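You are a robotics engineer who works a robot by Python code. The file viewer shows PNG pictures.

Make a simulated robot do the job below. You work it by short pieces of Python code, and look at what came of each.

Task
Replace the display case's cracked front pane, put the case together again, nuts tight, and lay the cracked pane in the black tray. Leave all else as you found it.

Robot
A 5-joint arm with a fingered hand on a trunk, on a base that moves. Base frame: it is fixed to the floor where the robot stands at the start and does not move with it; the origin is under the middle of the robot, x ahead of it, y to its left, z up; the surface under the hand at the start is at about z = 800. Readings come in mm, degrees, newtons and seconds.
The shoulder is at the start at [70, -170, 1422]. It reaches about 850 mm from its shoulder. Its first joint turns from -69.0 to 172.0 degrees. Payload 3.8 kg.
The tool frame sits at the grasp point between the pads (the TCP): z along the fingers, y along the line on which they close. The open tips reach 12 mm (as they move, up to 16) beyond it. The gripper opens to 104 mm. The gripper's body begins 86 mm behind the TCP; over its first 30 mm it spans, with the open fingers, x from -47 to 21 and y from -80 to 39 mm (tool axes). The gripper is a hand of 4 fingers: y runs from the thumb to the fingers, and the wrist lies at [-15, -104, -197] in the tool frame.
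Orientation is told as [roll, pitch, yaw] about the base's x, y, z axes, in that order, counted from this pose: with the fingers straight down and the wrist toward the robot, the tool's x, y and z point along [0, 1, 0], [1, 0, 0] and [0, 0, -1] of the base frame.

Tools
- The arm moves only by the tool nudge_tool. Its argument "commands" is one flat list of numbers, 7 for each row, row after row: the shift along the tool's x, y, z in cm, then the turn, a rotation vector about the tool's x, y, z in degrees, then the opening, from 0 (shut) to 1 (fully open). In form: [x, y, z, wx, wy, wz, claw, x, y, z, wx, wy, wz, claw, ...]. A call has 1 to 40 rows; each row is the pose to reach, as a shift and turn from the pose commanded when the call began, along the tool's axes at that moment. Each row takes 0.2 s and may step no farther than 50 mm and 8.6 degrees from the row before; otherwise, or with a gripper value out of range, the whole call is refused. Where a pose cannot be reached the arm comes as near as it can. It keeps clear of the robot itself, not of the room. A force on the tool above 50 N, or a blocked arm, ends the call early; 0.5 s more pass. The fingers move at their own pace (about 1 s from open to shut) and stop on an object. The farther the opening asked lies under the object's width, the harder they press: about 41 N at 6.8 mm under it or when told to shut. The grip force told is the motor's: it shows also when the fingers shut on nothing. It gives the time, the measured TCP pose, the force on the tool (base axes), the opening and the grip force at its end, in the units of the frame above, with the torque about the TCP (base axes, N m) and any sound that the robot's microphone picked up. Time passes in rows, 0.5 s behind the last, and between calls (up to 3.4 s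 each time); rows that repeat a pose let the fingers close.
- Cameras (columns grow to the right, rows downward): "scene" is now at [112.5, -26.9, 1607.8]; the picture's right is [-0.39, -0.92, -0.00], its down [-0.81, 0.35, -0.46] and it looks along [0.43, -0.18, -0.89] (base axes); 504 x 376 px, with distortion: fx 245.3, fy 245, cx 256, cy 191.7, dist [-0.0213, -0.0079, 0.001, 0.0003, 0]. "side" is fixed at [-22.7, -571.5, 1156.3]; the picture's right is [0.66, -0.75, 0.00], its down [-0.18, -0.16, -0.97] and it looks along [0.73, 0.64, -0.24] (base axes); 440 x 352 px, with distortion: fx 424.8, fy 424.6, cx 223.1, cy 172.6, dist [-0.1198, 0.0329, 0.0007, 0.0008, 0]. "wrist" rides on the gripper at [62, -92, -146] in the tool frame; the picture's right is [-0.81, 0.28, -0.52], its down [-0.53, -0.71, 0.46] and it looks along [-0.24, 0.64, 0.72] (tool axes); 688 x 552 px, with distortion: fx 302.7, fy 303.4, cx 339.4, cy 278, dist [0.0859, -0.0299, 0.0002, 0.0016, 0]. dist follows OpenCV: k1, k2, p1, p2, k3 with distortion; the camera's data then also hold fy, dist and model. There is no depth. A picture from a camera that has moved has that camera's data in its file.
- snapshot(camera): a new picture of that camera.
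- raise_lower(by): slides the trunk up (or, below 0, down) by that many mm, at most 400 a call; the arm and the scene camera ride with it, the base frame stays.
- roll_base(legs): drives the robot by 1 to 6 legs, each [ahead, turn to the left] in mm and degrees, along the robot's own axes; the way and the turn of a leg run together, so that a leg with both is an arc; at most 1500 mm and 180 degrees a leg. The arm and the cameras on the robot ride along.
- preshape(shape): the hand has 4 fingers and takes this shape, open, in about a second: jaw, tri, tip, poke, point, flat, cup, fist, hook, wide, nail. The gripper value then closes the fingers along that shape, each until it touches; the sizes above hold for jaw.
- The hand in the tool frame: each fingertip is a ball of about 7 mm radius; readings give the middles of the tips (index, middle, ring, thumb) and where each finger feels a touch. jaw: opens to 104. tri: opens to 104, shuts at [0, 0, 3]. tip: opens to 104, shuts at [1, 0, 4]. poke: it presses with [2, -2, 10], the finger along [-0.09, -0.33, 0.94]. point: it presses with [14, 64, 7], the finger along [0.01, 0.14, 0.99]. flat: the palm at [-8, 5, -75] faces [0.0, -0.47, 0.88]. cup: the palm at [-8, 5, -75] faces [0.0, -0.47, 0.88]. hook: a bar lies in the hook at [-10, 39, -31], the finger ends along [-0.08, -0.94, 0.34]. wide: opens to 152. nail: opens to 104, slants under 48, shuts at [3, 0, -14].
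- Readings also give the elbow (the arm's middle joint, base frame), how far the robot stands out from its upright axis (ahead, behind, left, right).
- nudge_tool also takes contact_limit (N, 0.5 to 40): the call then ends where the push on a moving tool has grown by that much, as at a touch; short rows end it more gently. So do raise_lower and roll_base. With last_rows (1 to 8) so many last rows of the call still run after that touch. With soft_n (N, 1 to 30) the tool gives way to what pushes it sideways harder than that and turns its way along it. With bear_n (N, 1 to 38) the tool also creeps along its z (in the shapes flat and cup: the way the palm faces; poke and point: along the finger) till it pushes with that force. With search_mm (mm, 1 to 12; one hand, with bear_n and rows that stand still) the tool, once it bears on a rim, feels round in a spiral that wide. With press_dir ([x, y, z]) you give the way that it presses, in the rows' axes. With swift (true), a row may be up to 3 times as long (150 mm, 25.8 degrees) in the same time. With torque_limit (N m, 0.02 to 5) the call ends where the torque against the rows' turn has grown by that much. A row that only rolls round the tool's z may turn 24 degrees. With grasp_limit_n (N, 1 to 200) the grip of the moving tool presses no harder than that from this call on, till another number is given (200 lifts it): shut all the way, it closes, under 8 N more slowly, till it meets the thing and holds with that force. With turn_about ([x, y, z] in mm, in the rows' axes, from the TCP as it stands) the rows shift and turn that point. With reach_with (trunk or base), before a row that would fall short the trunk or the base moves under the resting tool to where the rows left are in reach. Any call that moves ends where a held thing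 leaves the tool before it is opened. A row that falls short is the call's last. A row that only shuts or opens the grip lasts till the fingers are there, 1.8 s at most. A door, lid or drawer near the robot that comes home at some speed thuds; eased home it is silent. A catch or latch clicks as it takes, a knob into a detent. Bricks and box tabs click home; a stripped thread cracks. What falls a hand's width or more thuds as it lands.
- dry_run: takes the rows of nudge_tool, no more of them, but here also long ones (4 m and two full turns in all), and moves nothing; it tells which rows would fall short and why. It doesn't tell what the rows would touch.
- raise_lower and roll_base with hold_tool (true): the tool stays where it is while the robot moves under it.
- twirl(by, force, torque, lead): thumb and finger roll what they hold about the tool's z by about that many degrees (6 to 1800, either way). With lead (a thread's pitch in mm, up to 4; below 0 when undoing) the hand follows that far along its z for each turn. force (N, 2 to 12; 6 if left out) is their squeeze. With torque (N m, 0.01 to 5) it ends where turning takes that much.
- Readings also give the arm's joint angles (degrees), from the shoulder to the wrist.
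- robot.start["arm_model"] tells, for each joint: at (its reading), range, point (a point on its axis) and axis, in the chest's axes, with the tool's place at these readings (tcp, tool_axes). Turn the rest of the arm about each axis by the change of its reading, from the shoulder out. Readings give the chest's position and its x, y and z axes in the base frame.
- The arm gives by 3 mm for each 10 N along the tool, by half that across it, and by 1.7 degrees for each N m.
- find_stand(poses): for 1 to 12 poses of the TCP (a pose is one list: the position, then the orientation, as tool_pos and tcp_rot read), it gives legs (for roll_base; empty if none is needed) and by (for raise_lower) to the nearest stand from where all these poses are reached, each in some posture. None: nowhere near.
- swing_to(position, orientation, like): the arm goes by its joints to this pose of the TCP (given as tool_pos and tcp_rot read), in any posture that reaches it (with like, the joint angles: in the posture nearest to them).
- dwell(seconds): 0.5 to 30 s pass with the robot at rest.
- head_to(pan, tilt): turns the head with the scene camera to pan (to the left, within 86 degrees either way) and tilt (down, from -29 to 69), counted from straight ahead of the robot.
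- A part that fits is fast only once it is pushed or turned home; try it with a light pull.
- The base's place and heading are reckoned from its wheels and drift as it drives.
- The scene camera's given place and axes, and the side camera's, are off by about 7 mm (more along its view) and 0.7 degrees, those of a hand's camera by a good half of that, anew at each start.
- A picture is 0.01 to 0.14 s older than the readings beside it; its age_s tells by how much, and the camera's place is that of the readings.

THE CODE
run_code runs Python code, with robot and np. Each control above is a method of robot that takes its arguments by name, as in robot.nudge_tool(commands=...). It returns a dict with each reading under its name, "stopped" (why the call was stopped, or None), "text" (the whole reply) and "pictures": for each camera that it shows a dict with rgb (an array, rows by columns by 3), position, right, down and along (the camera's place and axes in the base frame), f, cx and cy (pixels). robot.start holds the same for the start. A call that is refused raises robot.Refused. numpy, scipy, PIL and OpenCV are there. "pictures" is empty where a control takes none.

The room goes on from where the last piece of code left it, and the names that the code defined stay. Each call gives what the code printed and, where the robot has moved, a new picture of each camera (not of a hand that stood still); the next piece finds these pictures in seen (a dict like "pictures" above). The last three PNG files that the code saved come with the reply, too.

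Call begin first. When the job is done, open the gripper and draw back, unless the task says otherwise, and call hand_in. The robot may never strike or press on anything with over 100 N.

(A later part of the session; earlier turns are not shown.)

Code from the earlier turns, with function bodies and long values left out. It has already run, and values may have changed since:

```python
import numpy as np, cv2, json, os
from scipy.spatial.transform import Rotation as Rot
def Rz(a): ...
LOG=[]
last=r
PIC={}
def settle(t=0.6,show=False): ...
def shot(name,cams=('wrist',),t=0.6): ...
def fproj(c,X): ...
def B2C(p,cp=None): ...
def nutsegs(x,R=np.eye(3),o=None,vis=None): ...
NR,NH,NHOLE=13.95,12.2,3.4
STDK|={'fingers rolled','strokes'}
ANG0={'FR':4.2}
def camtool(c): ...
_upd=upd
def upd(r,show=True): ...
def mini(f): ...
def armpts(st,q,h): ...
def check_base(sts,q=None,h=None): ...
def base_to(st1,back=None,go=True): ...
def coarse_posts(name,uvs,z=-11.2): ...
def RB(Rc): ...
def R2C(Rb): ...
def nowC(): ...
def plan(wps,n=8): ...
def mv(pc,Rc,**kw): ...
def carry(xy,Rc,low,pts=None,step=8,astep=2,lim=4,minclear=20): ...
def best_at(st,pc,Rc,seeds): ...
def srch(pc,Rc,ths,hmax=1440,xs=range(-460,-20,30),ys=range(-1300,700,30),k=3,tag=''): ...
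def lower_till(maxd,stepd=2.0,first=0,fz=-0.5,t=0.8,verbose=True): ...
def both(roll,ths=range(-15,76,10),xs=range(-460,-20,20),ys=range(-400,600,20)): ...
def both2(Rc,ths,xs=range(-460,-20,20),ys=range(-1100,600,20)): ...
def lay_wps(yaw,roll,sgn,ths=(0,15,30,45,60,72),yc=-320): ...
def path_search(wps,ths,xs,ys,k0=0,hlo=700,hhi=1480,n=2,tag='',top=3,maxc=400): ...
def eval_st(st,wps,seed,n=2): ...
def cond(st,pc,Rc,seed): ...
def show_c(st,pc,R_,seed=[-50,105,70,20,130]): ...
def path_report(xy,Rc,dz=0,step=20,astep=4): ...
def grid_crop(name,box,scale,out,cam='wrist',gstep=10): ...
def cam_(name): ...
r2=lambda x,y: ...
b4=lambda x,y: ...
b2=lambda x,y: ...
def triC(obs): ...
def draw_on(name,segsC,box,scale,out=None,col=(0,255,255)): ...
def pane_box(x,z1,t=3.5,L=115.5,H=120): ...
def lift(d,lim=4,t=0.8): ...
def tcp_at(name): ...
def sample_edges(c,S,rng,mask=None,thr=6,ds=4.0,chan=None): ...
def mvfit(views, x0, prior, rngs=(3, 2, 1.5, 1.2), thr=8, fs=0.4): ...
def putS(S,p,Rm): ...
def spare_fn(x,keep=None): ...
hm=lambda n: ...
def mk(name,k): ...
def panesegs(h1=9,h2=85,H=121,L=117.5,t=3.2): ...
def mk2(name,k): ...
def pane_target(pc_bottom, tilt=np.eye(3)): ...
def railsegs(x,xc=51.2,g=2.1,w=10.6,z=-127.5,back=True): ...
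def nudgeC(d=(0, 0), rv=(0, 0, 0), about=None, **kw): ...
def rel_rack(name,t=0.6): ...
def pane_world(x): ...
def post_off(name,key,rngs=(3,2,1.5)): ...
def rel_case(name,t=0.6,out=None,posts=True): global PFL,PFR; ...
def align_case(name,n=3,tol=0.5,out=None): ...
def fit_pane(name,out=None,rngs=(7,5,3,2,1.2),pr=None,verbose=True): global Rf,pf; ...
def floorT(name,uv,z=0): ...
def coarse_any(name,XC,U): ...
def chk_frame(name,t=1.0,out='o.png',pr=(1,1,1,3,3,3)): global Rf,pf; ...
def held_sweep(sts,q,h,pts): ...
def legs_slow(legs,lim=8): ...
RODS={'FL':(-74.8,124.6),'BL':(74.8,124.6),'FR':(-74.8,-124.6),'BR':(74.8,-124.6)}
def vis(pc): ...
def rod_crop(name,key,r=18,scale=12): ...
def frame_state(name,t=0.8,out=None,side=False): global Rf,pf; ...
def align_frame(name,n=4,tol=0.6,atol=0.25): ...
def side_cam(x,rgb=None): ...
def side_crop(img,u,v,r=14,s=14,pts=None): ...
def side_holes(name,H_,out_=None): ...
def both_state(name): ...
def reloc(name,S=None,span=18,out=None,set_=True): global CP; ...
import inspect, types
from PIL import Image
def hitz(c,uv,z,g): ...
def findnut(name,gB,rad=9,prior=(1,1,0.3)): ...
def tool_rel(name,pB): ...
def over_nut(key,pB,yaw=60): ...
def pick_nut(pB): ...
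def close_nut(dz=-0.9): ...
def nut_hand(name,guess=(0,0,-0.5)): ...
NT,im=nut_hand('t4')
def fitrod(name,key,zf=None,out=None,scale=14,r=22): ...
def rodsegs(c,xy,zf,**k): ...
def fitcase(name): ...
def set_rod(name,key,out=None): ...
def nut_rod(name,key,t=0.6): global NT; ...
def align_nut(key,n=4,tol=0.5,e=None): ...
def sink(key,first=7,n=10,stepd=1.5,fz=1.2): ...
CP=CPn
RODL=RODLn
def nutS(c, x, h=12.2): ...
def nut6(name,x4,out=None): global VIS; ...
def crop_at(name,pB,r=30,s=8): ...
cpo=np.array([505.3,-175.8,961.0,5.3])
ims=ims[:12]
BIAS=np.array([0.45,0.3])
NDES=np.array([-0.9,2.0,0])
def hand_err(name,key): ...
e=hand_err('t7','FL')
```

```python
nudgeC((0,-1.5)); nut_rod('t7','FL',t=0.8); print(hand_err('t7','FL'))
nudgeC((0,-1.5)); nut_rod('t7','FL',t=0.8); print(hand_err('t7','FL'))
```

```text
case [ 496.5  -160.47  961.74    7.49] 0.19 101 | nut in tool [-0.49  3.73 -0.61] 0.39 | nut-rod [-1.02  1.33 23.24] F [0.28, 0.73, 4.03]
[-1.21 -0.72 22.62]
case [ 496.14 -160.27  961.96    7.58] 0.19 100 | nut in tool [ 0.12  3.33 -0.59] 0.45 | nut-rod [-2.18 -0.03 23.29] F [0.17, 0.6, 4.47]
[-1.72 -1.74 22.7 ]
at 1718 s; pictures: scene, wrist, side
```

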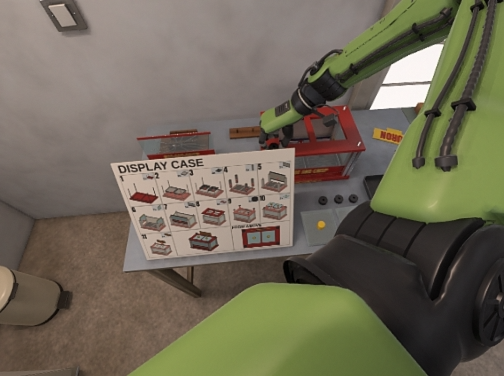

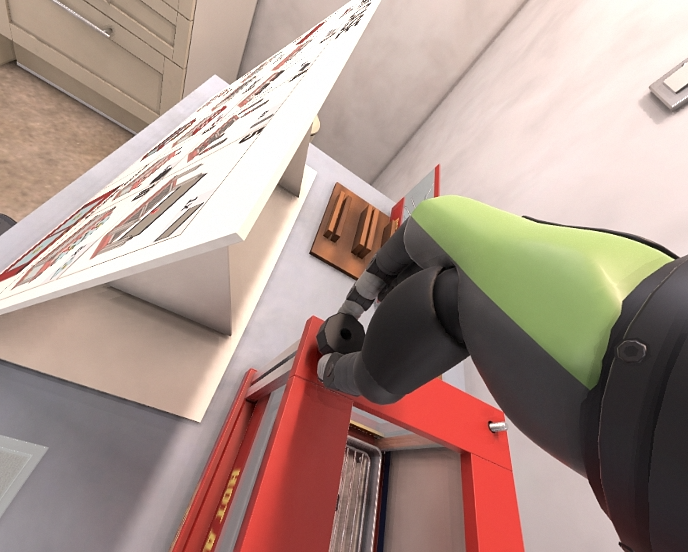

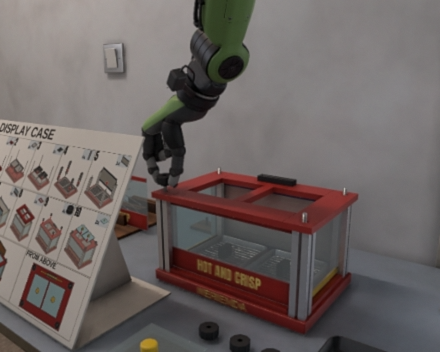

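```python
def nut_full(name,key):
    x,med,n=fitcase(name); rod=x[:3]+Rz(x[3])@np.r_[RODL[key],0]
    p,R=camtool(PIC[name]['wrist']); xn,m2,_=findnut(name,p+R@NT,rad=6,prior=(2,2,0.5)); x6,im=nut6(name,xn)
    ax=Rot.from_rotvec(np.radians([x6[4],x6[5],0])).as_matrix()[:,2]
    top=(x6[:3]-rod)@Rz(CP[3]); bot=(x6[:3]-14*ax-rod)@Rz(CP[3])
    print('top-rod',top.round(2),'foot-rod',bot.round(2),'hand',hand_err(name,key).round(2),'F',PIC[name]['r']['mean force'])
    return top,bot,im
top,bot,im=nut_full('t7','FL')
Image.fromarray(np.clip(im.astype(float)**0.7*255**0.3,0,255).astype(np.uint8)).save('a.png')
```

```text
nut6 [-76.77 123.48  23.3 ] ang 32.6 axis lean (C, deg) [-2.6 -4.8] sd [0.22 0.36 0.52 0.95 1.16 1.26] med 0.38
top-rod [-1.79 -0.2  23.44] foot-rod [-1.15  0.98  9.51] hand [-1.72 -1.74 22.7 ] F [0.17, 0.6, 4.47]
at 1718 s; pictures: a.png
```

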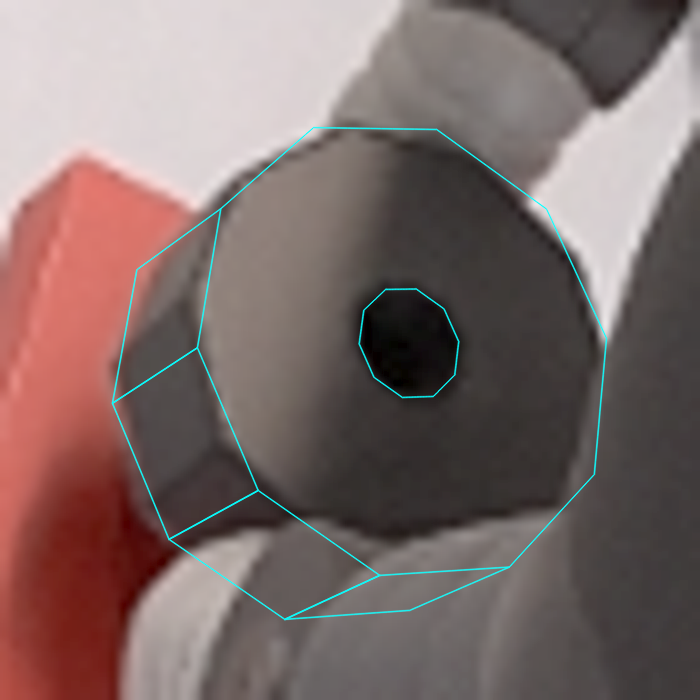

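```python
def nut6(name,x4,tilts=(-14,-7,0,7,14),verbose=True):
    global VIS
    c=cam_(name); p,R=camtool(PIC[name]['wrist']); best=None
    m=np.zeros((552,688),np.uint8); cv2.fillPoly(m,[np.array([(312,352),(364,350),(364,300),(420,300),(420,420),(312,420)])],1)
    for tl in tilts:
      for a in (x4[3],x4[3]+9,x4[3]+18,x4[3]+27):
        d=c['position']-x4[:3]; t=np.radians(a+18+36*np.arange(10))
        VIS=[i for i in range(10) if np.cos(t[i])*d[0]+np.sin(t[i])*d[1]>0.25*np.hypot(*d[:2])]
        rv=tl*R[:,1]
        x,med,E,sd=mvfit([(c,lambda x:nutS(c,x),m)],np.r_[x4[:3],a,rv[:2]],(2,2,0.7,10,8,8),rngs=(2,1.5,1.2,1.0),thr=3)
        sc=med*(1+ (60/ max(len(E[0]),1)))
        if best is None or sc<best[0]: best=(sc,x,med,len(E[0]),list(VIS))
    sc,x,med,n,VIS=best
    S=nutS(c,x); im=draw_on(name,[(B2C(a),B2C(b)) for a,b in S],(305,300,375,370),10)
    ax=Rot.from_rotvec(np.radians([x[4],x[5],0])).as_matrix()[:,2]
    if verbose: print('nut6 ang',round(x[3]%36,1),'lean C',np.degrees(ax@Rz(CP[3]))[:2].round(1),'med',round(med,2),n)
    return x,im
def gam(im,g=0.7): return np.clip((im/255.)**g*255,0,255).astype(np.uint8)
top,bot,im=nut_full('t7','FL'); Image.fromarray(gam(im)).save('a.png')
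```

```text
nut6 ang 18.3 lean C [-4.9 -2. ] med 0.21 40
top-rod [-2.05 -0.33 23.86] foot-rod [-0.85  0.16  9.92] hand [-1.72 -1.74 22.7 ] F [0.17, 0.6, 4.47]
at 1718 s; pictures: a.png
```

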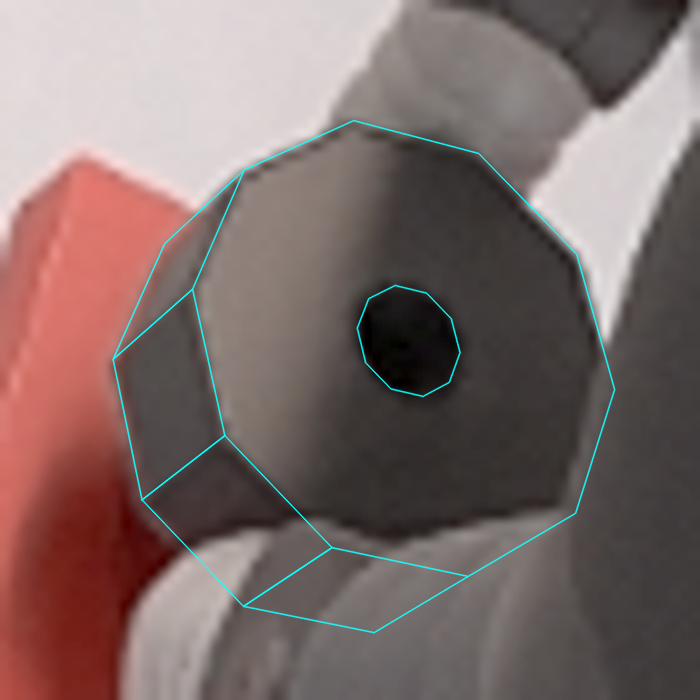

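```python
nudgeC((1.8,0.9)); shot('t7',t=0.8); top,bot,im=nut_full('t7','FL'); Image.fromarray(gam(im)).save('a.png')
```

```text
nut6 ang 18.7 lean C [-1.6 -2.6] med 0.13 42
top-rod [-0.39  0.38 23.57] foot-rod [-0.    1.01  9.59] hand [-0.78 -1.15 22.74] F [-0.46, -0.88, 5.34]
at 1721 s; pictures: scene, wrist, side, a.png
```

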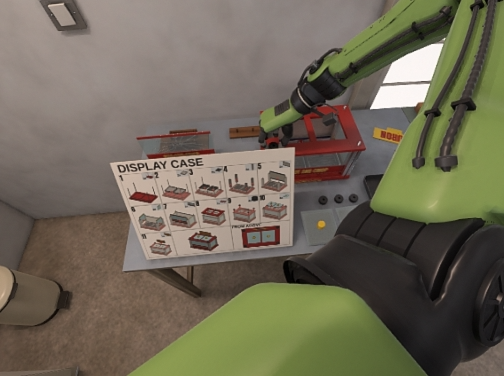

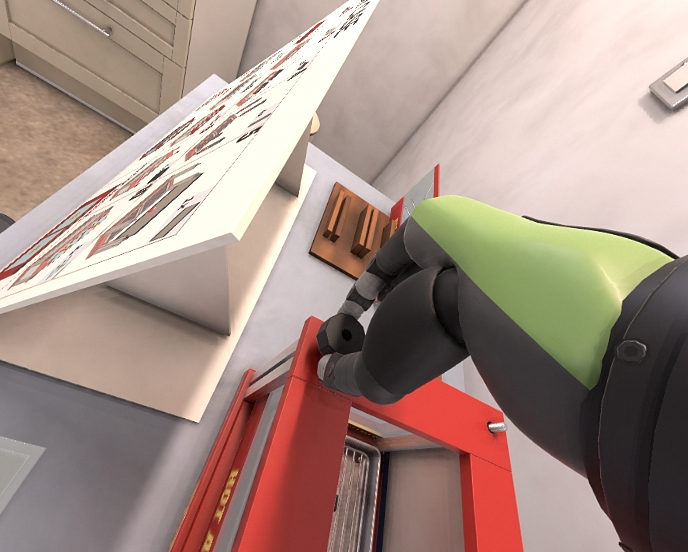

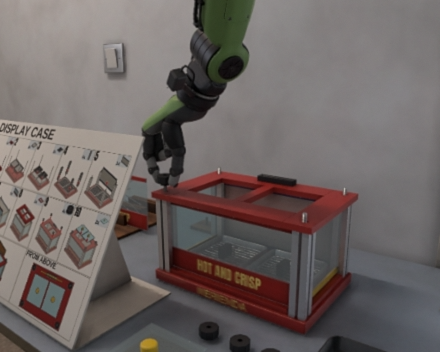

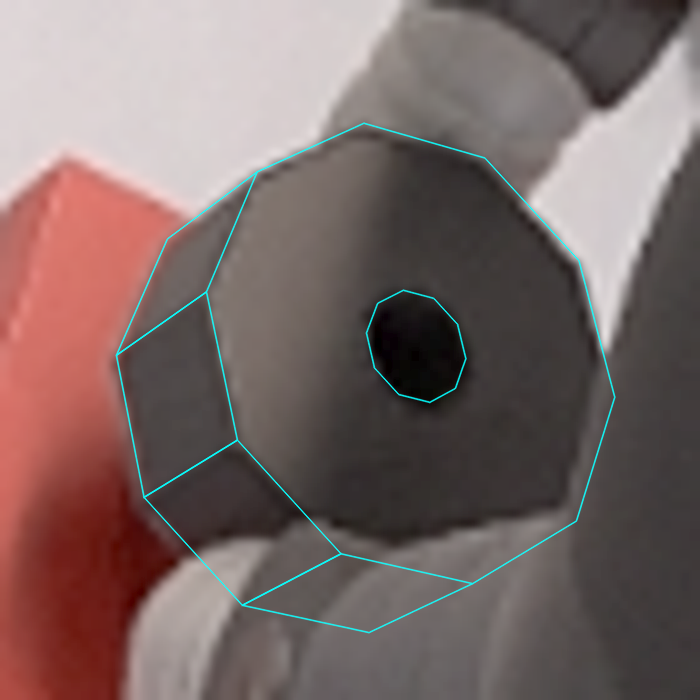

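```python
nudgeC((0.7,0.6)); shot('t7',t=0.8); top,bot,im=nut_full('t7','FL')
F=last['mean force'][2]
if F>3: upd(robot.raise_lower(by=float(min(1.5,(F-2.5)*0.45))),False); shot('t7',t=0.8); top,bot,im=nut_full('t7','FL')
Image.fromarray(gam(im)).save('a.png')
```

```text
nut6 ang 20.1 lean C [-2.1 -3.1] med 0.15 41
top-rod [-0.11  1.45 23.43] foot-rod [0.41 2.21 9.46] hand [-0.38  0.15 22.46] F [-0.85, -0.95, 5.09]
nut6 ang 19.9 lean C [-1.4 -2.4] med 0.15 41
top-rod [-0.    1.47 24.25] foot-rod [ 0.33  2.06 10.27] hand [-0.25  0.37 23.26] F [-0.32, -0.85, 3.02]
at 1725 s; pictures: scene, wrist, side, a.png
```

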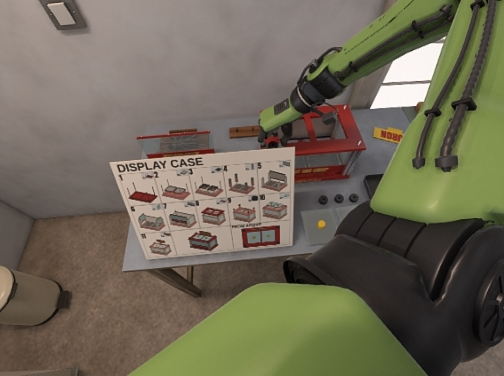

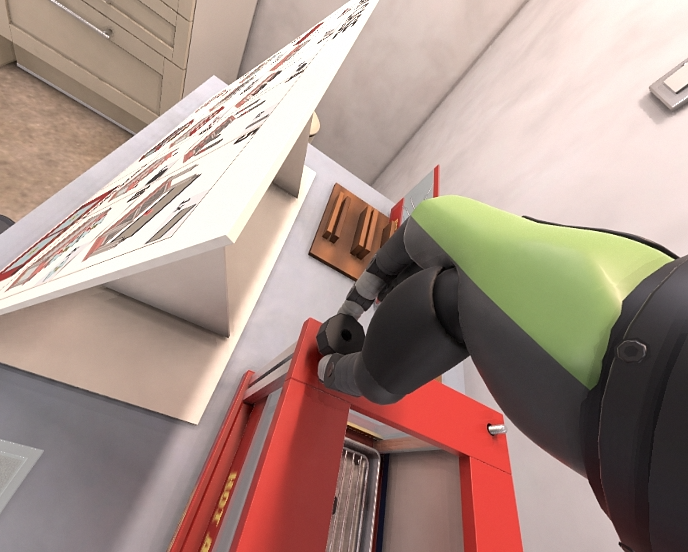

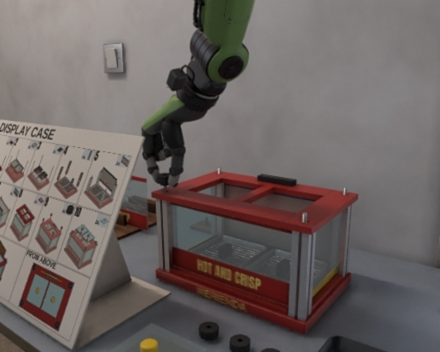

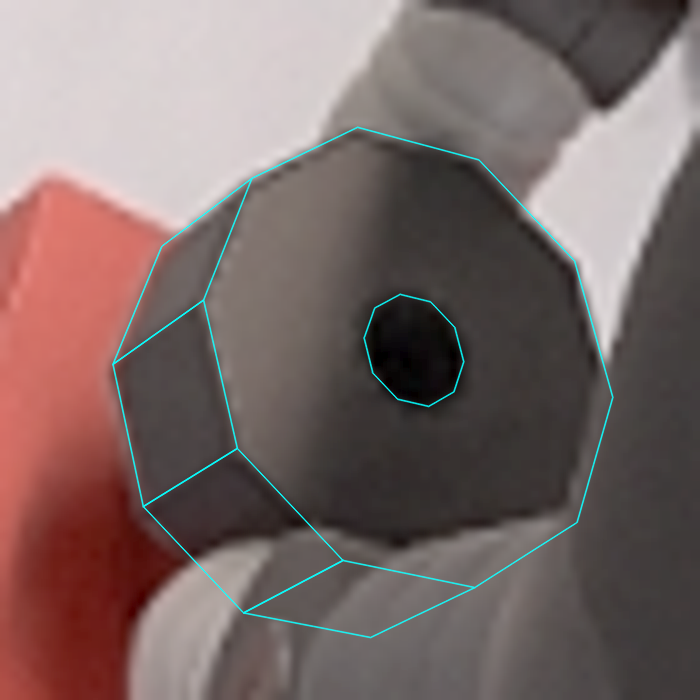

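```python
for i,l in enumerate(LOG):
    p=np.array(l['tool_pos'])
    if np.linalg.norm(p[:2]-[419.4,-59.9])<6 and 965<p[2]<1020 and abs(l['robot x, y, heading'][0]+135.4)<1:
        print(i,p,l['contact_force'],l['chest position'][2])
```

```text
336 [420.2 -61.7 995.2] [0.3, 0.5, -0.9] 1325.5
337 [420.  -61.8 995. ] [-0.5, 0.0, 0.3] 1325.5
338 [420.8 -59.4 997.2] [0.3, 0.1, 0.2] 1325.5
339 [420.8 -59.5 997.3] [-0.3, 1.3, 0.7] 1325.5
340 [420.8 -59.6 997. ] [1.4, -0.8, 0.6] 1324.8
341 [420.6 -58.2 998.5] [0.3, -0.6, -0.7] 1325.0
342 [420.3 -58.9 995.2] [0.0, -1.0, -0.7] 1325.0
343 [420.  -58.8 995.1] [0.2, 0.7, -0.5] 1325.0
344 [420.9 -59.9 975.7] [0.0, 0.6, 1.1] 1305.5
345 [420.9 -59.9 975.8] [-0.4, 0.6, 0.2] 1305.6
346 [420.9 -59.9 975.7] [0.4, -0.1, -0.2] 1305.6
347 [420.9 -59.9 975.7] [0.2, -0.1, 1.0] 1305.6
348 [420.8 -59.4 975.7] [0.2, -0.1, 0.3] 1305.6
349 [420.5 -57.7 975.9] [0.1, 0.7, -0.6] 1303.1
350 [420.4 -59.1 976.8] [-0.8, 0.2, 0.2] 1303.2
351 [420.6 -59.1 976.8] [0.1, -1.0, 0.1] 1303.2
352 [420.6 -59.1 976.8] [0.4, 0.6, -0.1] 1303.2
353 [419.9 -58.9 978. ] [-1.3, 0.8, 0.6] 1305.3
354 [419.8 -58.9 977.9] [0.7, 0.0, 0.5] 1305.2
355 [420.4 -58.9 978.3] [-0.1, -0.8, -0.9] 1305.2
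356 [420.3 -59.  978.2] [0.9, -0.2, 0.2] 1305.2
357 [420.5 -59.  978.3] [-0.2, 0.3, -0.2] 1305.2
358 [420.  -59.5 979.4] [1.1, 0.2, -0.4] 1308.6
359 [419.9 -59.5 979.5] [-0.3, 0.4, -0.1] 1308.6
360 [419.9 -59.5 979.4] [-0.3, -0.1, -0.4] 1308.6
361 [420.1 -58.9 982.5] [0.6, 0.3, 1.3] 1311.3
362 [420.2 -58.9 982.3] [0.2, -0.5, 0.4] 1311.2
363 [419.  -59.6 995.3] [-1.0, 0.1, -0.3] 1324.7
364 [ 420.7  -59.4 1016. ] [-0.1, -0.2, -0.3] 1345.6
365 [ 420.2  -59.7 1016.3] [-0.8, 0.3, -0.2] 1345.5
at 1725 s; pictures: none, as the robot has not moved
```

```python
def wrench(n=20,t=0.5):
    Fs=[];Ms=[]
    for i in range(n):
        r=settle(t); Fs.append(r['mean force']); Ms.append(r['moment'])
    Fs=np.array(Fs)@Rz(CP[3]); Ms=np.array(Ms)@Rz(CP[3])*1000
    return Fs.mean(0),Ms.mean(0),Fs.std(0),Ms.std(0)
W1=wrench(24); print(W1)
print(last['text'][:900])
```

```text
(array([-0.61,  0.16,  3.33]), array([17.18,  6.19, -3.75]), array([0.19, 0.48, 0.31]), array([19.84, 18.54, 23.06]))
time_s: 1737.2
tool_pos: [404.5, -47.7, 984.5]
tcp_rot: [-0.3, -0.3, 92.5]
contact_force: [-0.6, 0.4, 3.6]
mean force: [-0.71, 0.31, 3.64]
moment: [0.05, -0.02, -0.04]
width: 20.5
grasp_force: 7.5
shape: tip
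fingertips: [[0.2, 19.0, 4.4], [-9.1, -2.9, -58.8], [-24.9, -3.2, -65.0], [-0.5, -17.4, 2.8]]
touch: [[-0.1, 14.3, 3.9], -, -, [0.1, -12.3, 3.1]]
joint angles: [-46.8, 120.4, 0.0, 104.1, 0.0, 21.2, 76.4]
elbow: [303.2, -287.3, 1399.0]
trunk travel left (down, up): [-757.0, 183.0]
robot x, y, heading: [-148.1, -44.2, 36.9]
stands out: [497.0, 272.0, 309.0, 534.0]
chest position: [-148.0, -46.2, 1305.7]
chest axes: [[0.8004, 0.5995, 0.0004], [-0.5995, 0.8004, -0.0001], [-0.0003, -0.0001, 1.0]]
head pan, tilt: [-35.0, 60.1]
at 1737 s; pictures: scene, wrist, side
```

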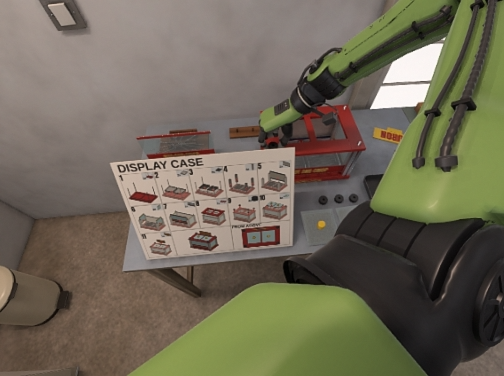

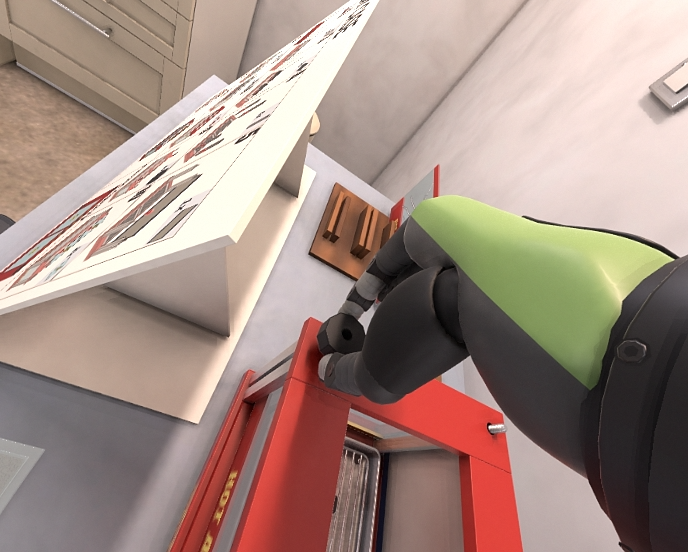

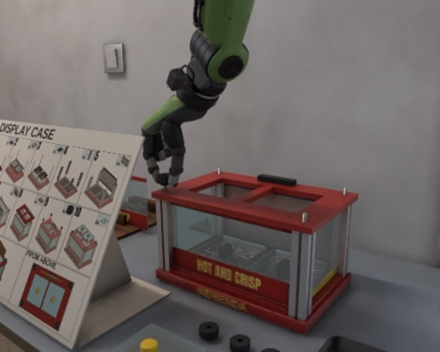

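```python
import time
t0=time.time()
W1b=wrench(40); print(W1b,time.time()-t0)
upd(robot.raise_lower(by=3.5),False); settle(.6)
W0=wrench(60); print(W0)
F=(W1[0]*24+W1b[0]*40)/64-W0[0]; M=(W1[1]*24+W1b[1]*40)/64-W0[1]
print(F,M,'ry',(M[0]-15*F[1])/F[2],'rx',(-15*F[0]-M[1])/F[2])
shot('t7',t=0.8); top,bot,im=nut_full('t7','FL'); print(last['touch'],last['fingertips'])
for n in ['offFL','offBL','offBR']: print(PIC[n]['r'].get('touch'))
```

```text
(array([-0.27,  0.39,  2.97]), array([19.93, -1.81,  0.25]), array([0.34, 0.25, 0.32]), array([17.85, 19.19, 23.61])) 61.276684284210205
(array([-0.01,  0.  , -0.14]), array([-2.35, -2.55, -0.17]), array([0.27, 0.21, 0.21]), array([25.59, 17.36, 18.75]))
[-0.39  0.3   3.24] [21.25  3.74 -1.08] ry 5.149009686610691 rx 0.6415291001153721
nut6 ang 19.6 lean C [-1.1 -0.3] med 0.1 40
top-rod [ 0.31  1.   26.61] foot-rod [ 0.59  1.07 12.61] hand [-0.05 -0.62 25.85] F [0.25, -0.09, 0.23]
[[1.6, 13.9, 3.7], None, None, [0.1, -11.8, 3.4]] [[0.8, 18.6, 4.1], [-9.1, -2.9, -58.8], [-24.9, -3.2, -65.0], [-0.2, -18.0, 3.2]]
[[0.0, 13.3, 3.8], None, None, [0.2, -13.0, 3.8]]
[[0.2, 14.5, 3.3], None, None, [0.6, -11.6, 3.4]]
[[-0.3, 12.9, 4.3], None, None, [-0.4, -13.6, 2.9]]
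at 1790 s; pictures: scene, wrist, side
```

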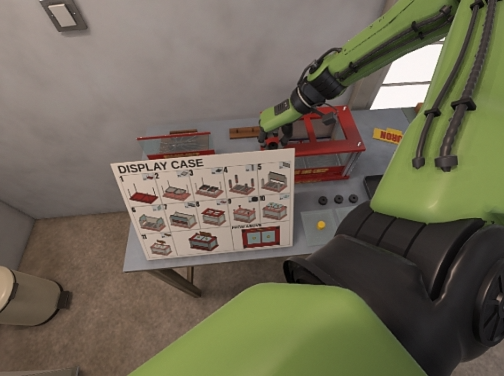

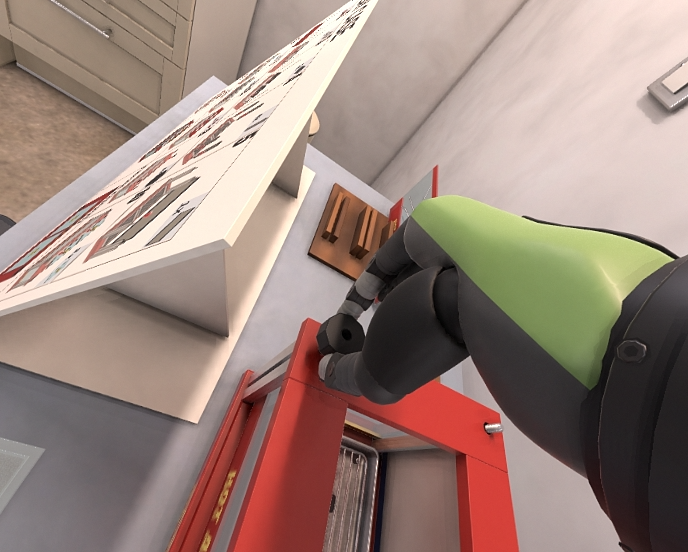

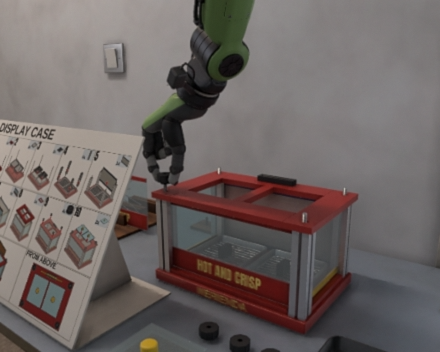

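```python
def nut_free(name,z0=-1.5,sz=5):
    global VIS
    c=cam_(name); p,R=camtool(PIC[name]['wrist'])
    xn,m2,_=findnut(name,p+R@np.array([-0.5,2,z0]),rad=8,prior=(2,2,1))
    m=np.zeros((552,688),np.uint8); cv2.fillPoly(m,[np.array([(312,352),(364,350),(364,300),(420,300),(420,420),(312,420)])],1)
    d=c['position']-xn[:3]; t=np.radians(xn[3]+18+36*np.arange(10))
    VIS=[i for i in range(10) if np.cos(t[i])*d[0]+np.sin(t[i])*d[1]>0.25*np.hypot(*d[:2])]
    x,med,E,sd=mvfit([(c,lambda x:nutS(c,x),m)],np.r_[xn,0,0],(8,8,sz,10,1,1),rngs=(2,1.5,1.2,1.0),thr=3)
    return R.T@(x[:3]-p),med,sd[2]
for n in ['t3','t4','t5','t6','t7','offFL','offBL','offBR','seatFL','seatBL','seatBR','parkFL']:
    r_,med,sd=nut_free(n); print(n,r_.round(2),round(med,2),round(sd,2),'TCP z',PIC[n]['r']['tool_pos'][2],'top z',round(PIC[n]['r']['tool_pos'][2]-r_[2],1))
```

```text
t3 [-0.18  0.25 -0.67] 0.18 0.86 TCP z 812.6 top z 813.3
t4 [-0.72  3.39 -0.37] 0.12 0.99 TCP z 837.3 top z 837.7
t5 [-0.26  2.44 -2.04] 0.17 0.93 TCP z 1021.8 top z 1023.8
t6 [-0.45  2.67 -1.79] 0.13 0.97 TCP z 995.5 top z 997.3
t7 [-0.04  2.1  -2.59] 0.14 0.88 TCP z 987.5 top z 990.1
offFL [-1.57  2.16  1.37] 0.12 0.92 TCP z 1016.3 top z 1014.9
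offBL [-0.8   2.16 -0.41] 0.13 1.03 TCP z 1016.2 top z 1016.6
offBR [-0.94 -0.27 -1.42] 0.15 1.11 TCP z 1015.9 top z 1017.3
seatFL [0.   2.13 0.26] 0.15 0.85 TCP z 975.8 top z 975.5
seatBL [-0.63  1.24 -0.18] 0.14 0.87 TCP z 974.6 top z 974.8
seatBR [-1.01  0.74 -0.49] 0.12 0.92 TCP z 975.2 top z 975.7
parkFL [-1.23  0.81 -0.98] 0.12 1.03 TCP z 813.7 top z 814.7
at 1790 s; pictures: none, as the robot has not moved
```

```python
NT=np.array([0.0,2.1,-2.5])
def nut_rod(name,key,t=0.6):
    shot(name,t=t); x,med,n=fitcase(name)
    rod=x[:3]+Rz(x[3])@np.r_[RODL[key],0]
    p,R=camtool(PIC[name]['wrist'])
    xn,m2,im2=findnut(name,p+R@NT,rad=6,prior=(2,2,0.1))
    e=(xn[:3]-rod)@Rz(CP[3]); e[:2]-=BIAS
    print('case',round(med,2),n,'| nut in tool',(R.T@(xn[:3]-p)).round(2),round(m2,2),'| nut-rod',e.round(2),'F',last['mean force'])
    return e,im2
e,im=nut_rod('t7','FL')
upd(robot.raise_lower(by=1.0),False); settle(.5)
nudgeC(-e[:2]*0.9+[0,0.4]); e,im=nut_rod('t7','FL')
```

```text
case 0.14 105 | nut in tool [-0.1   2.15 -2.5 ] 0.2 | nut-rod [-0.82 -0.34 28.36] F [-0.17, 0.09, 0.05]
case 0.19 103 | nut in tool [ 0.12  2.54 -2.49] 0.24 | nut-rod [-0.48  0.07 29.12] F [-0.15, 0.17, -0.15]
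at 1795 s; pictures: scene, wrist, side
```

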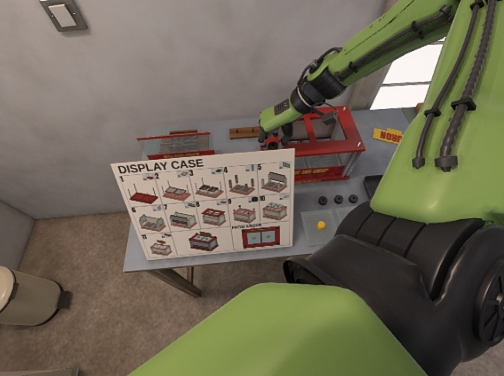

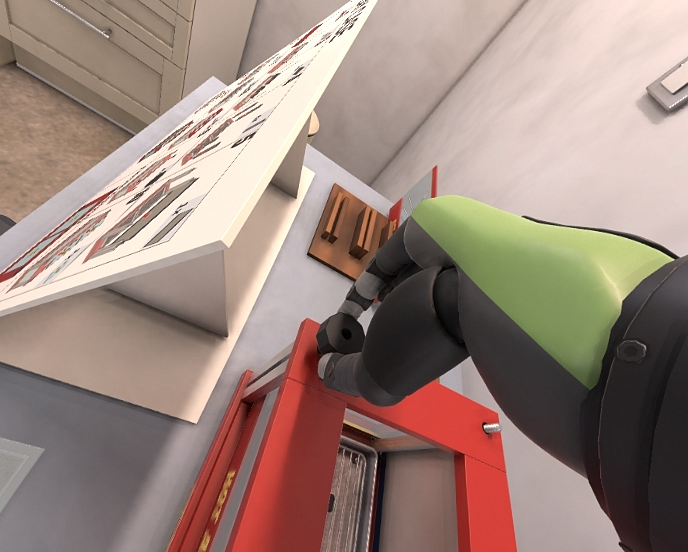

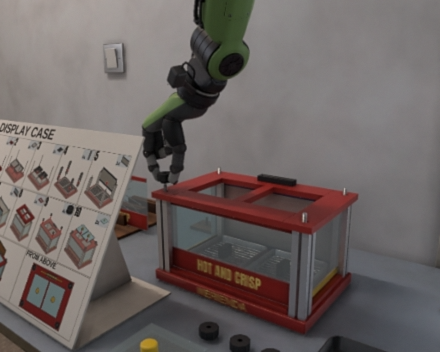

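```python
def aim(key,tgt,n=4,tol=0.3,e=None):
    for i in range(n):
        if e is None: e,im=nut_rod('t7',key)
        d=np.array(tgt)-e[:2]
        if np.linalg.norm(d)<tol: return e
        nudgeC(d); e=None
    e,im=nut_rod('t7',key); return e
e=aim('FL',(0.0,1.0),e=e)
def sink(key,first=7,n=10,stepd=1.5,fz=1.2):
    if first>0: upd(robot.raise_lower(by=-float(first),contact_limit=2),False)
    for i in range(n):
        e,im=nut_rod('t7',key,t=0.8)
        F=last['mean force']
        if F[2]>fz or e[2]<15.5: break
        upd(robot.raise_lower(by=-stepd),False)
    return e,im
e,im=sink('FL',first=1.5,stepd=1.2)
```

```text
case 0.2 112 | nut in tool [ 0.12  2.6  -2.49] 0.24 | nut-rod [-0.16  0.98 30.36] F [0.26, 0.19, -0.02]
case 0.2 106 | nut in tool [ 0.12  2.54 -2.49] 0.24 | nut-rod [-0.05  1.55 28.14] F [-0.08, 0.08, -0.3]
case 0.21 109 | nut in tool [ 0.02  1.78 -2.5 ] 0.23 | nut-rod [ 0.07  0.53 27.26] F [-0.1, 0.21, 0.06]
case 0.19 104 | nut in tool [ 0.09  1.91 -2.5 ] 0.24 | nut-rod [ 0.08  0.29 25.81] F [-0.05, 0.02, -0.1]
case 0.15 107 | nut in tool [ 0.06  1.78 -2.5 ] 0.25 | nut-rod [ 0.12  0.4  24.08] F [0.0, 0.11, -0.55]
case 0.17 108 | nut in tool [ 0.12  1.94 -2.5 ] 0.23 | nut-rod [ 0.31  1.16 23.07] F [0.39, 0.03, -0.24]
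case 0.12 99 | nut in tool [ 0.75  2.45 -2.5 ] 0.28 | nut-rod [-0.38  0.86 22.17] F [0.09, 0.32, -0.3]
case 0.18 97 | nut in tool [ 0.35  2.55 -2.49] 0.3 | nut-rod [-0.22  1.46 21.11] F [0.36, 0.1, 0.0]
case 0.2 95 | nut in tool [ 0.32  2.65 -2.49] 0.32 | nut-rod [-0.18  0.94 20.04] F [0.75, 0.48, 0.18]
case 0.18 90 | nut in tool [-0.02  2.45 -2.5 ] 0.22 | nut-rod [ 0.69  1.15 17.93] F [0.73, 1.35, -0.95]
case 0.2 90 | nut in tool [-0.68  2.83 -2.49] 0.23 | nut-rod [ 0.95  1.45 17.42] F [1.82, 1.58, 1.83]
at 1811 s; pictures: scene, wrist, side
```

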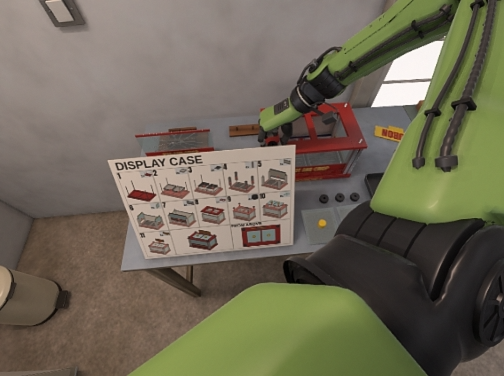

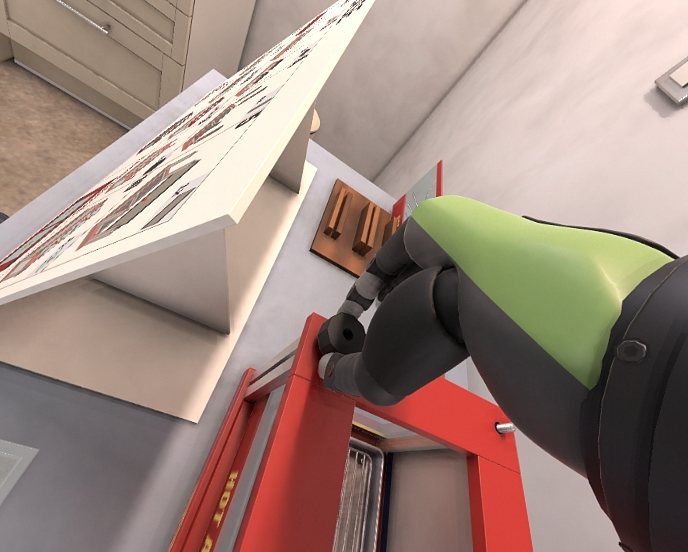

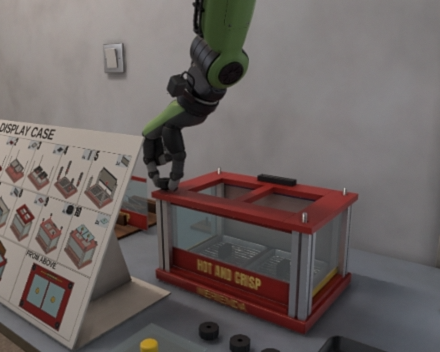

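```python
nudgeC((0.8,0.7)); settle(1.0); print(last['mean force'],last['touch'])
e,im=nut_rod('t7','FL'); 
def tw(by,force=6,**k):
    r=upd(robot.twirl(by=by,force=force,**k),False)
    print('twirl',{kk:v for kk,v in r.items() if kk not in STDK and kk!='pictures'},r['stopped'],'w',r['width'],'F',r['contact_force'])
    return r
r=tw(200,6); print(r['text'][:400])
e,im=nut_rod('t7','FL')
```

```text
[-0.39, -1.55, 2.8] [[0.0, 12.6, 3.9], None, None, [0.5, -13.3, 3.2]]
case 0.15 94 | nut in tool [-0.71  1.7  -2.5 ] 0.27 | nut-rod [ 1.14  1.7  17.17] F [-0.27, -1.56, 2.8]
twirl {} None w 26.5 F [-0.3, 0.1, -0.4]
time_s: 1827.3
tool_pos: [407.5, -44.5, 974.9]
tcp_rot: [-0.2, -0.4, 92.4]
contact_force: [-0.3, 0.1, -0.4]
moment: [0.02, -0.01, 0.05]
width: 26.5
grasp_force: 0.0
shape: tip
fingertips: [[7.9, 22.0, 4.4], [-8.9, -2.7, -52.9], [-25.6, -5.3, -59.1], [-7.9, -22.0, 3.9]]
joint angles: [-46.5, 120.9, 0.0, 104.0, 0.0, 21.5, 77.0]
elbow: [302.0, -284.4, 1387.6]
trunk travel left (down, up): [-745.0, 19
case 0.2 84 | nut in tool [-0.34  1.94 -2.5 ] 0.24 | nut-rod [ 1.    1.36 16.51] F [0.1, 0.09, 0.29]
at 1828 s; pictures: scene, wrist, side
```

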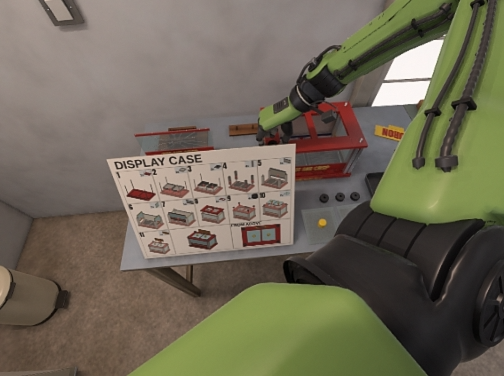

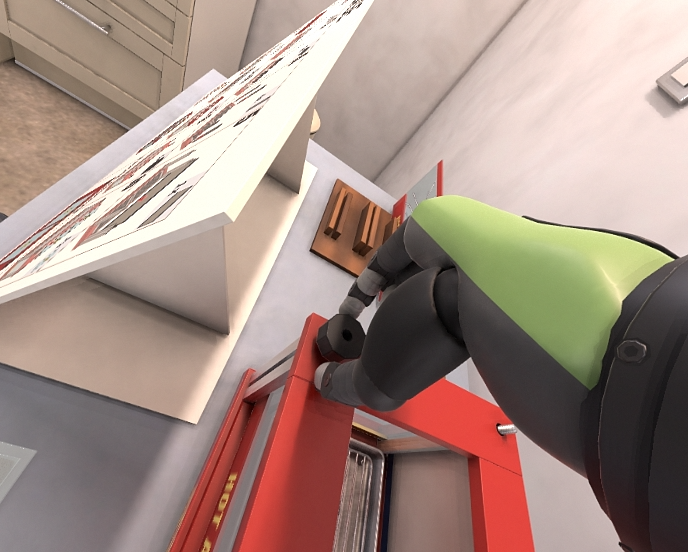

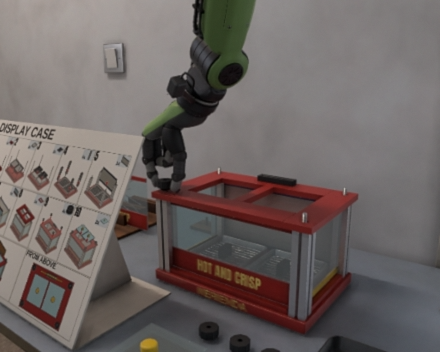

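```python
print(r['text'][-500:]); print([k for k in r.keys()])
def nut_h(key,name='t7',t=0.5):
    # height of a nut that is on its rod: xy known, ray gives z
    shot(name,t=t); x,med,n=fitcase(name)
    p,R=camtool(PIC[name]['wrist']); c=cam_(name)
    xn,m2,im2=findnut(name,p+R@[-0.3,1.5,-1.5],rad=8,prior=(2,2,0.5))
    rod=x[:3]+Rz(x[3])@np.r_[RODL[key],0]
    d=xn[:3]-c['position']; s=((rod[:2]-c['position'][:2])@d[:2])/(d[:2]@d[:2])
    q=c['position']+s*d
    print('nut top over frame %.1f'%(q[2]-x[2]),'side miss',(q-rod)[:2].round(2),'ang %.1f'%(xn[3]%36),'med',round(m2,2),round(med,2),'hand z %.1f'%(p[2]-x[2]),'in tool',(R.T@(q-p)).round(1))
    return q[2]-x[2],xn[3]%36,im2
nut_h('FL')
r=tw(380,6); nut_h('FL');
```

```text
ngertips: [[7.9, 22.0, 4.4], [-8.9, -2.7, -52.9], [-25.6, -5.3, -59.1], [-7.9, -22.0, 3.9]]
joint angles: [-46.5, 120.9, 0.0, 104.0, 0.0, 21.5, 77.0]
elbow: [302.0, -284.4, 1387.6]
trunk travel left (down, up): [-745.0, 195.0]
robot x, y, heading: [-148.1, -44.2, 36.9]
stands out: [500.0, 272.0, 309.0, 533.0]
chest position: [-147.9, -47.0, 1290.9]
chest axes: [[0.8004, 0.5994, 0.0], [-0.5994, 0.8004, 0.0003], [0.0002, -0.0002, 1.0]]
head pan, tilt: [-35.0, 60.1]
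fingers rolled: 204.0
strokes: 6
['stopped', 'text', 'time_s', 'tool_pos', 'tcp_rot', 'contact_force', 'moment', 'width', 'grasp_force', 'shape', 'fingertips', 'joint angles', 'elbow', 'trunk travel left (down, up)', 'robot x, y, heading', 'stands out', 'chest position', 'chest axes', 'head pan, tilt', 'fingers rolled', 'strokes', 'pictures']
nut top over frame 19.2 side miss [ 0. -0.] ang 31.8 med 0.24 0.2 hand z 14.0 in tool [ 0.9  0.2 -5.2]
twirl {} None w 24.5 F [0.2, -0.9, -0.2]
nut top over frame 17.8 side miss [ 0.18 -0.11] ang 24.6 med 0.24 0.19 hand z 14.0 in tool [ 0.8  0.  -3.9]
at 1852 s; pictures: scene, wrist, side
```

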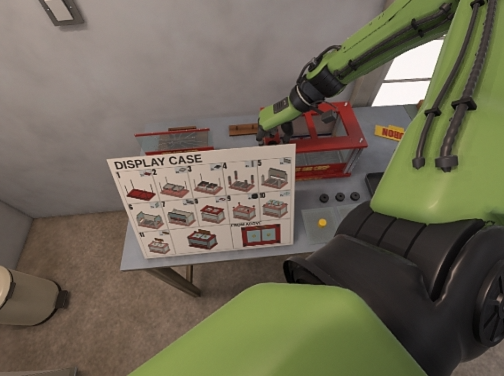

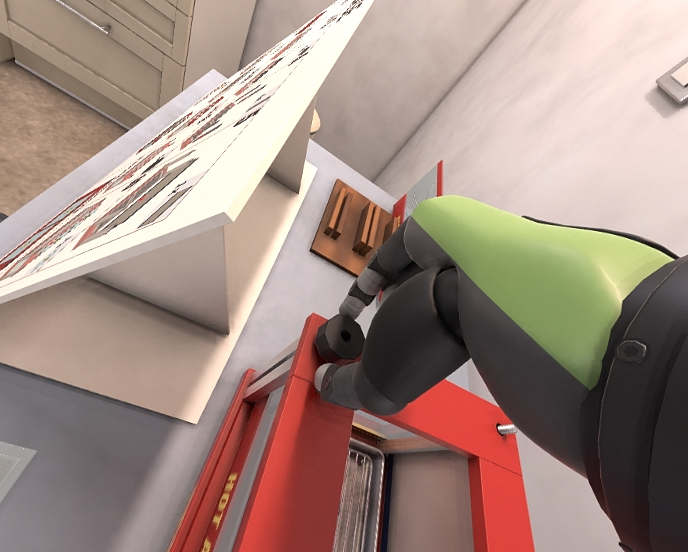

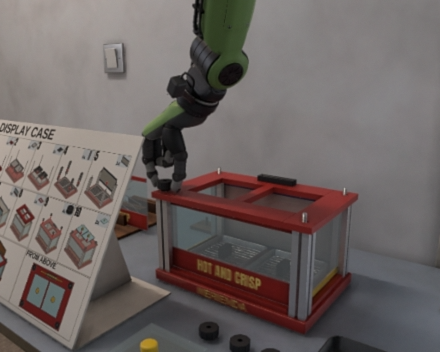

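```python
def tw(by,force=6,**k):
    r=upd(robot.twirl(by=by,force=force,**k),False)
    i=r['text'].find('fingers rolled')
    print('twirl:',r['text'][i:].replace('\n','; '),'| stop',r['stopped'],'w',r['width'],'F',r['contact_force'],r.get('heard',''))
    return r
r=tw(380,6); nut_h('FL');
```

```text
twirl: fingers rolled: 380.0; strokes: 10 | stop None w 29.2 F [0.3, -0.9, -0.5] 
nut top over frame 16.5 side miss [ 0.26 -0.16] ang 16.1 med 0.25 0.19 hand z 14.0 in tool [ 0.7 -0.  -2.5]
at 1875 s; pictures: scene, wrist, side
```

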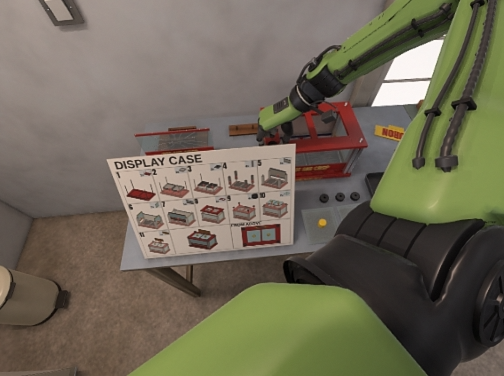

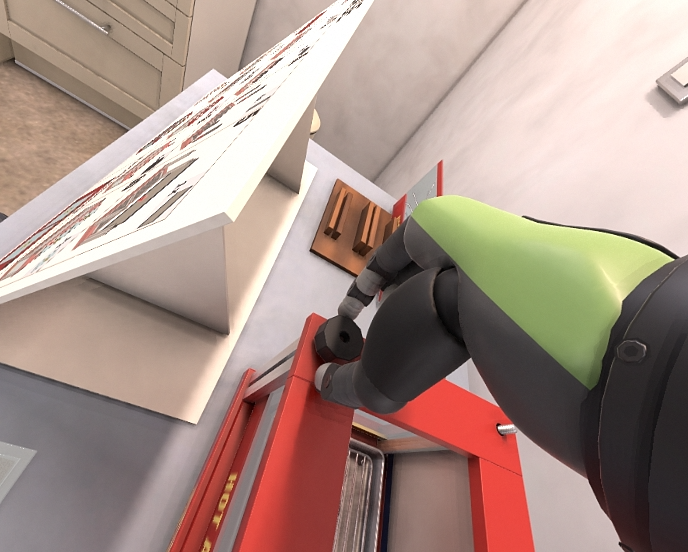

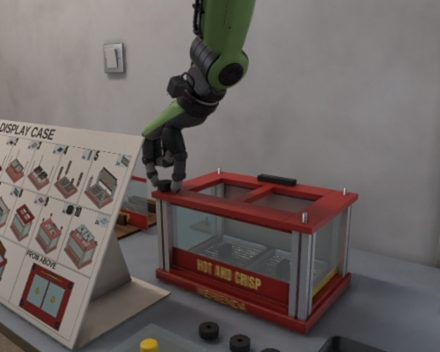

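```python
r=tw(190,6); nut_h('FL');
r=tw(190,6); nut_h('FL');
```

```text
t 1887.6 pos [407.7, -44.5, 975.0] rot [-0.2, -0.4, 92.4] F [-0.3, 0.1, 0.2] w 31.5 g 0.1 q [-46.4, 120.9, 103.9, 21.5, 77.0] h 1290.9 base [-148.1, -44.2, 36.9] STOP it turns too hard, or the strokes slip, at about 0.15 N m
Traceback (most recent call last):
  File "code228", line 2, in <module>
    r=tw(190,6); nut_h('FL');
  File "code227", line 3, in tw
    r=upd(robot.twirl(by=by,force=force,**k),False)
  File "code69", line 9, in upd
    if s and 'as much as was asked' not in s: brief(r); raise Halt(s)
                                                        ^^^^^^^^^^^^^
Halt: it turns too hard, or the strokes slip, at about 0.15 N m
at 1888 s; pictures: scene, wrist, side
```

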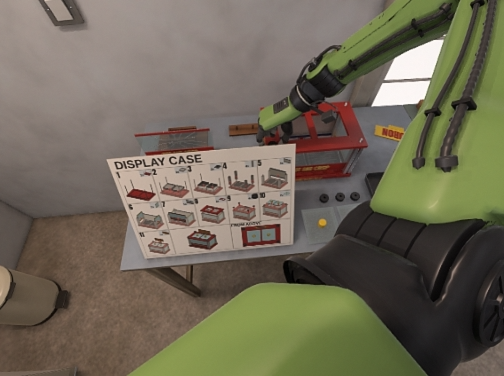

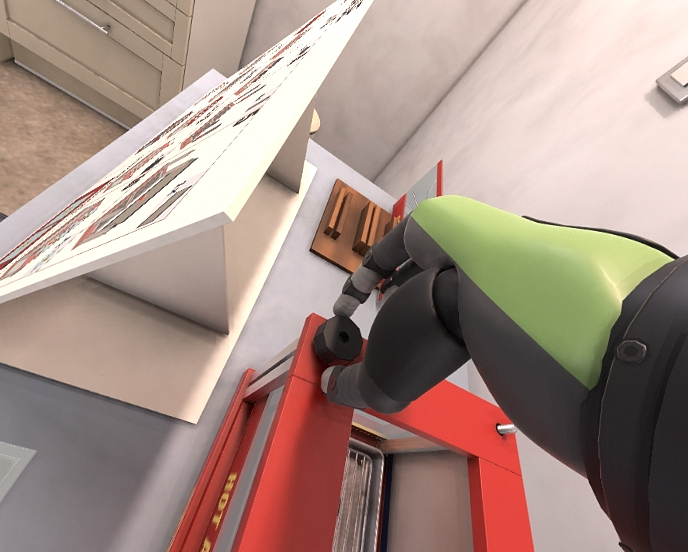

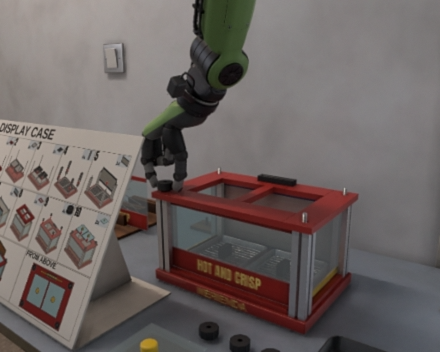

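```python
def tw(by,force=6,**k):
    r=_upd(robot.twirl(by=by,force=force,**k),False) or last
    r=last
    i=r['text'].find('fingers rolled')
    print('twirl',force,':',r['text'][i:].replace('\n','; '),'| stop',r['stopped'],'w',r['width'],'F',r['contact_force'],r.get('heard',''))
    return r
print(last['text'][-200:]); print('orig ang',ANG0,' (case yaw then 5.3, now',CP[3],')')
nut_h('FL');
r=tw(60,8); nut_h('FL');
```

```text
8004, 0.5994, 0.0], [-0.5994, 0.8004, 0.0003], [0.0002, -0.0002, 1.0]]
head pan, tilt: [-35.0, 60.1]
fingers rolled: 177.0
strokes: 5
stopped: it turns too hard, or the strokes slip, at about 0.15 N m
orig ang {'FR': 4.2, 'BR': np.float64(3.4756940709789172), 'BL': np.float64(4.391077825623874), 'FL': np.float64(5.71309020249255)}  (case yaw then 5.3, now 7.343000261422732 )
nut top over frame 16.4 side miss [ 0.19 -0.12] ang 20.5 med 0.24 0.16 hand z 14.0 in tool [ 0.8 -0.2 -2.4]
twirl 8 : fingers rolled: 43.0; strokes: 2; stopped: it turns too hard, or the strokes slip, at about 0.21 N m | stop it turns too hard, or the strokes slip, at about 0.21 N m w 33.3 F [0.5, -0.2, -0.7] 
nut top over frame 16.4 side miss [ 0.14 -0.09] ang 30.3 med 0.28 0.14 hand z 14.0 in tool [ 0.9 -0.2 -2.5]
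at 1896 s; pictures: scene, wrist, side
```

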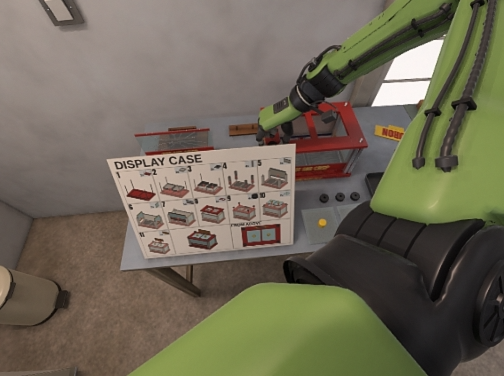

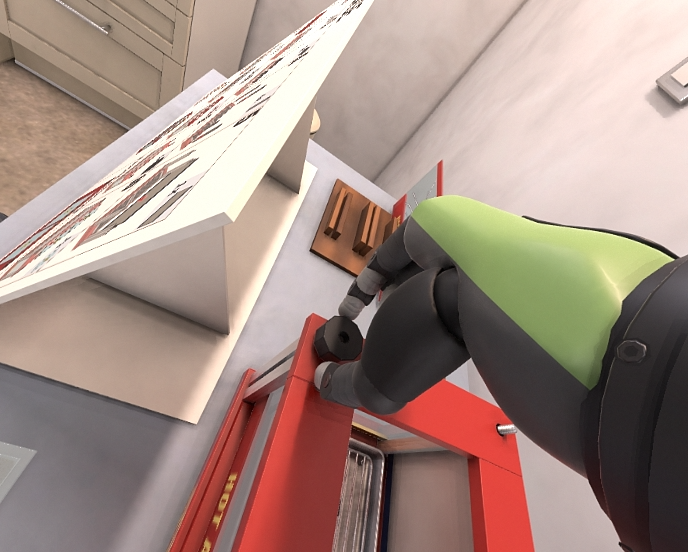

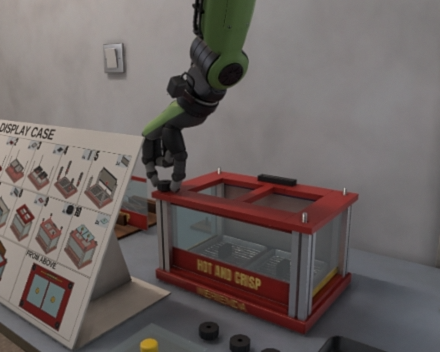

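```python
r=tw(40,9); nut_h('FL');
```

```text
twirl 9 : fingers rolled: 42.0; strokes: 4 | stop None w 30.9 F [0.9, 0.4, 0.1] 
nut top over frame 16.6 side miss [ 0.25 -0.15] ang 17.8 med 0.25 0.18 hand z 14.0 in tool [ 0.9 -0.4 -2.7]
at 1908 s; pictures: scene, wrist, side
```

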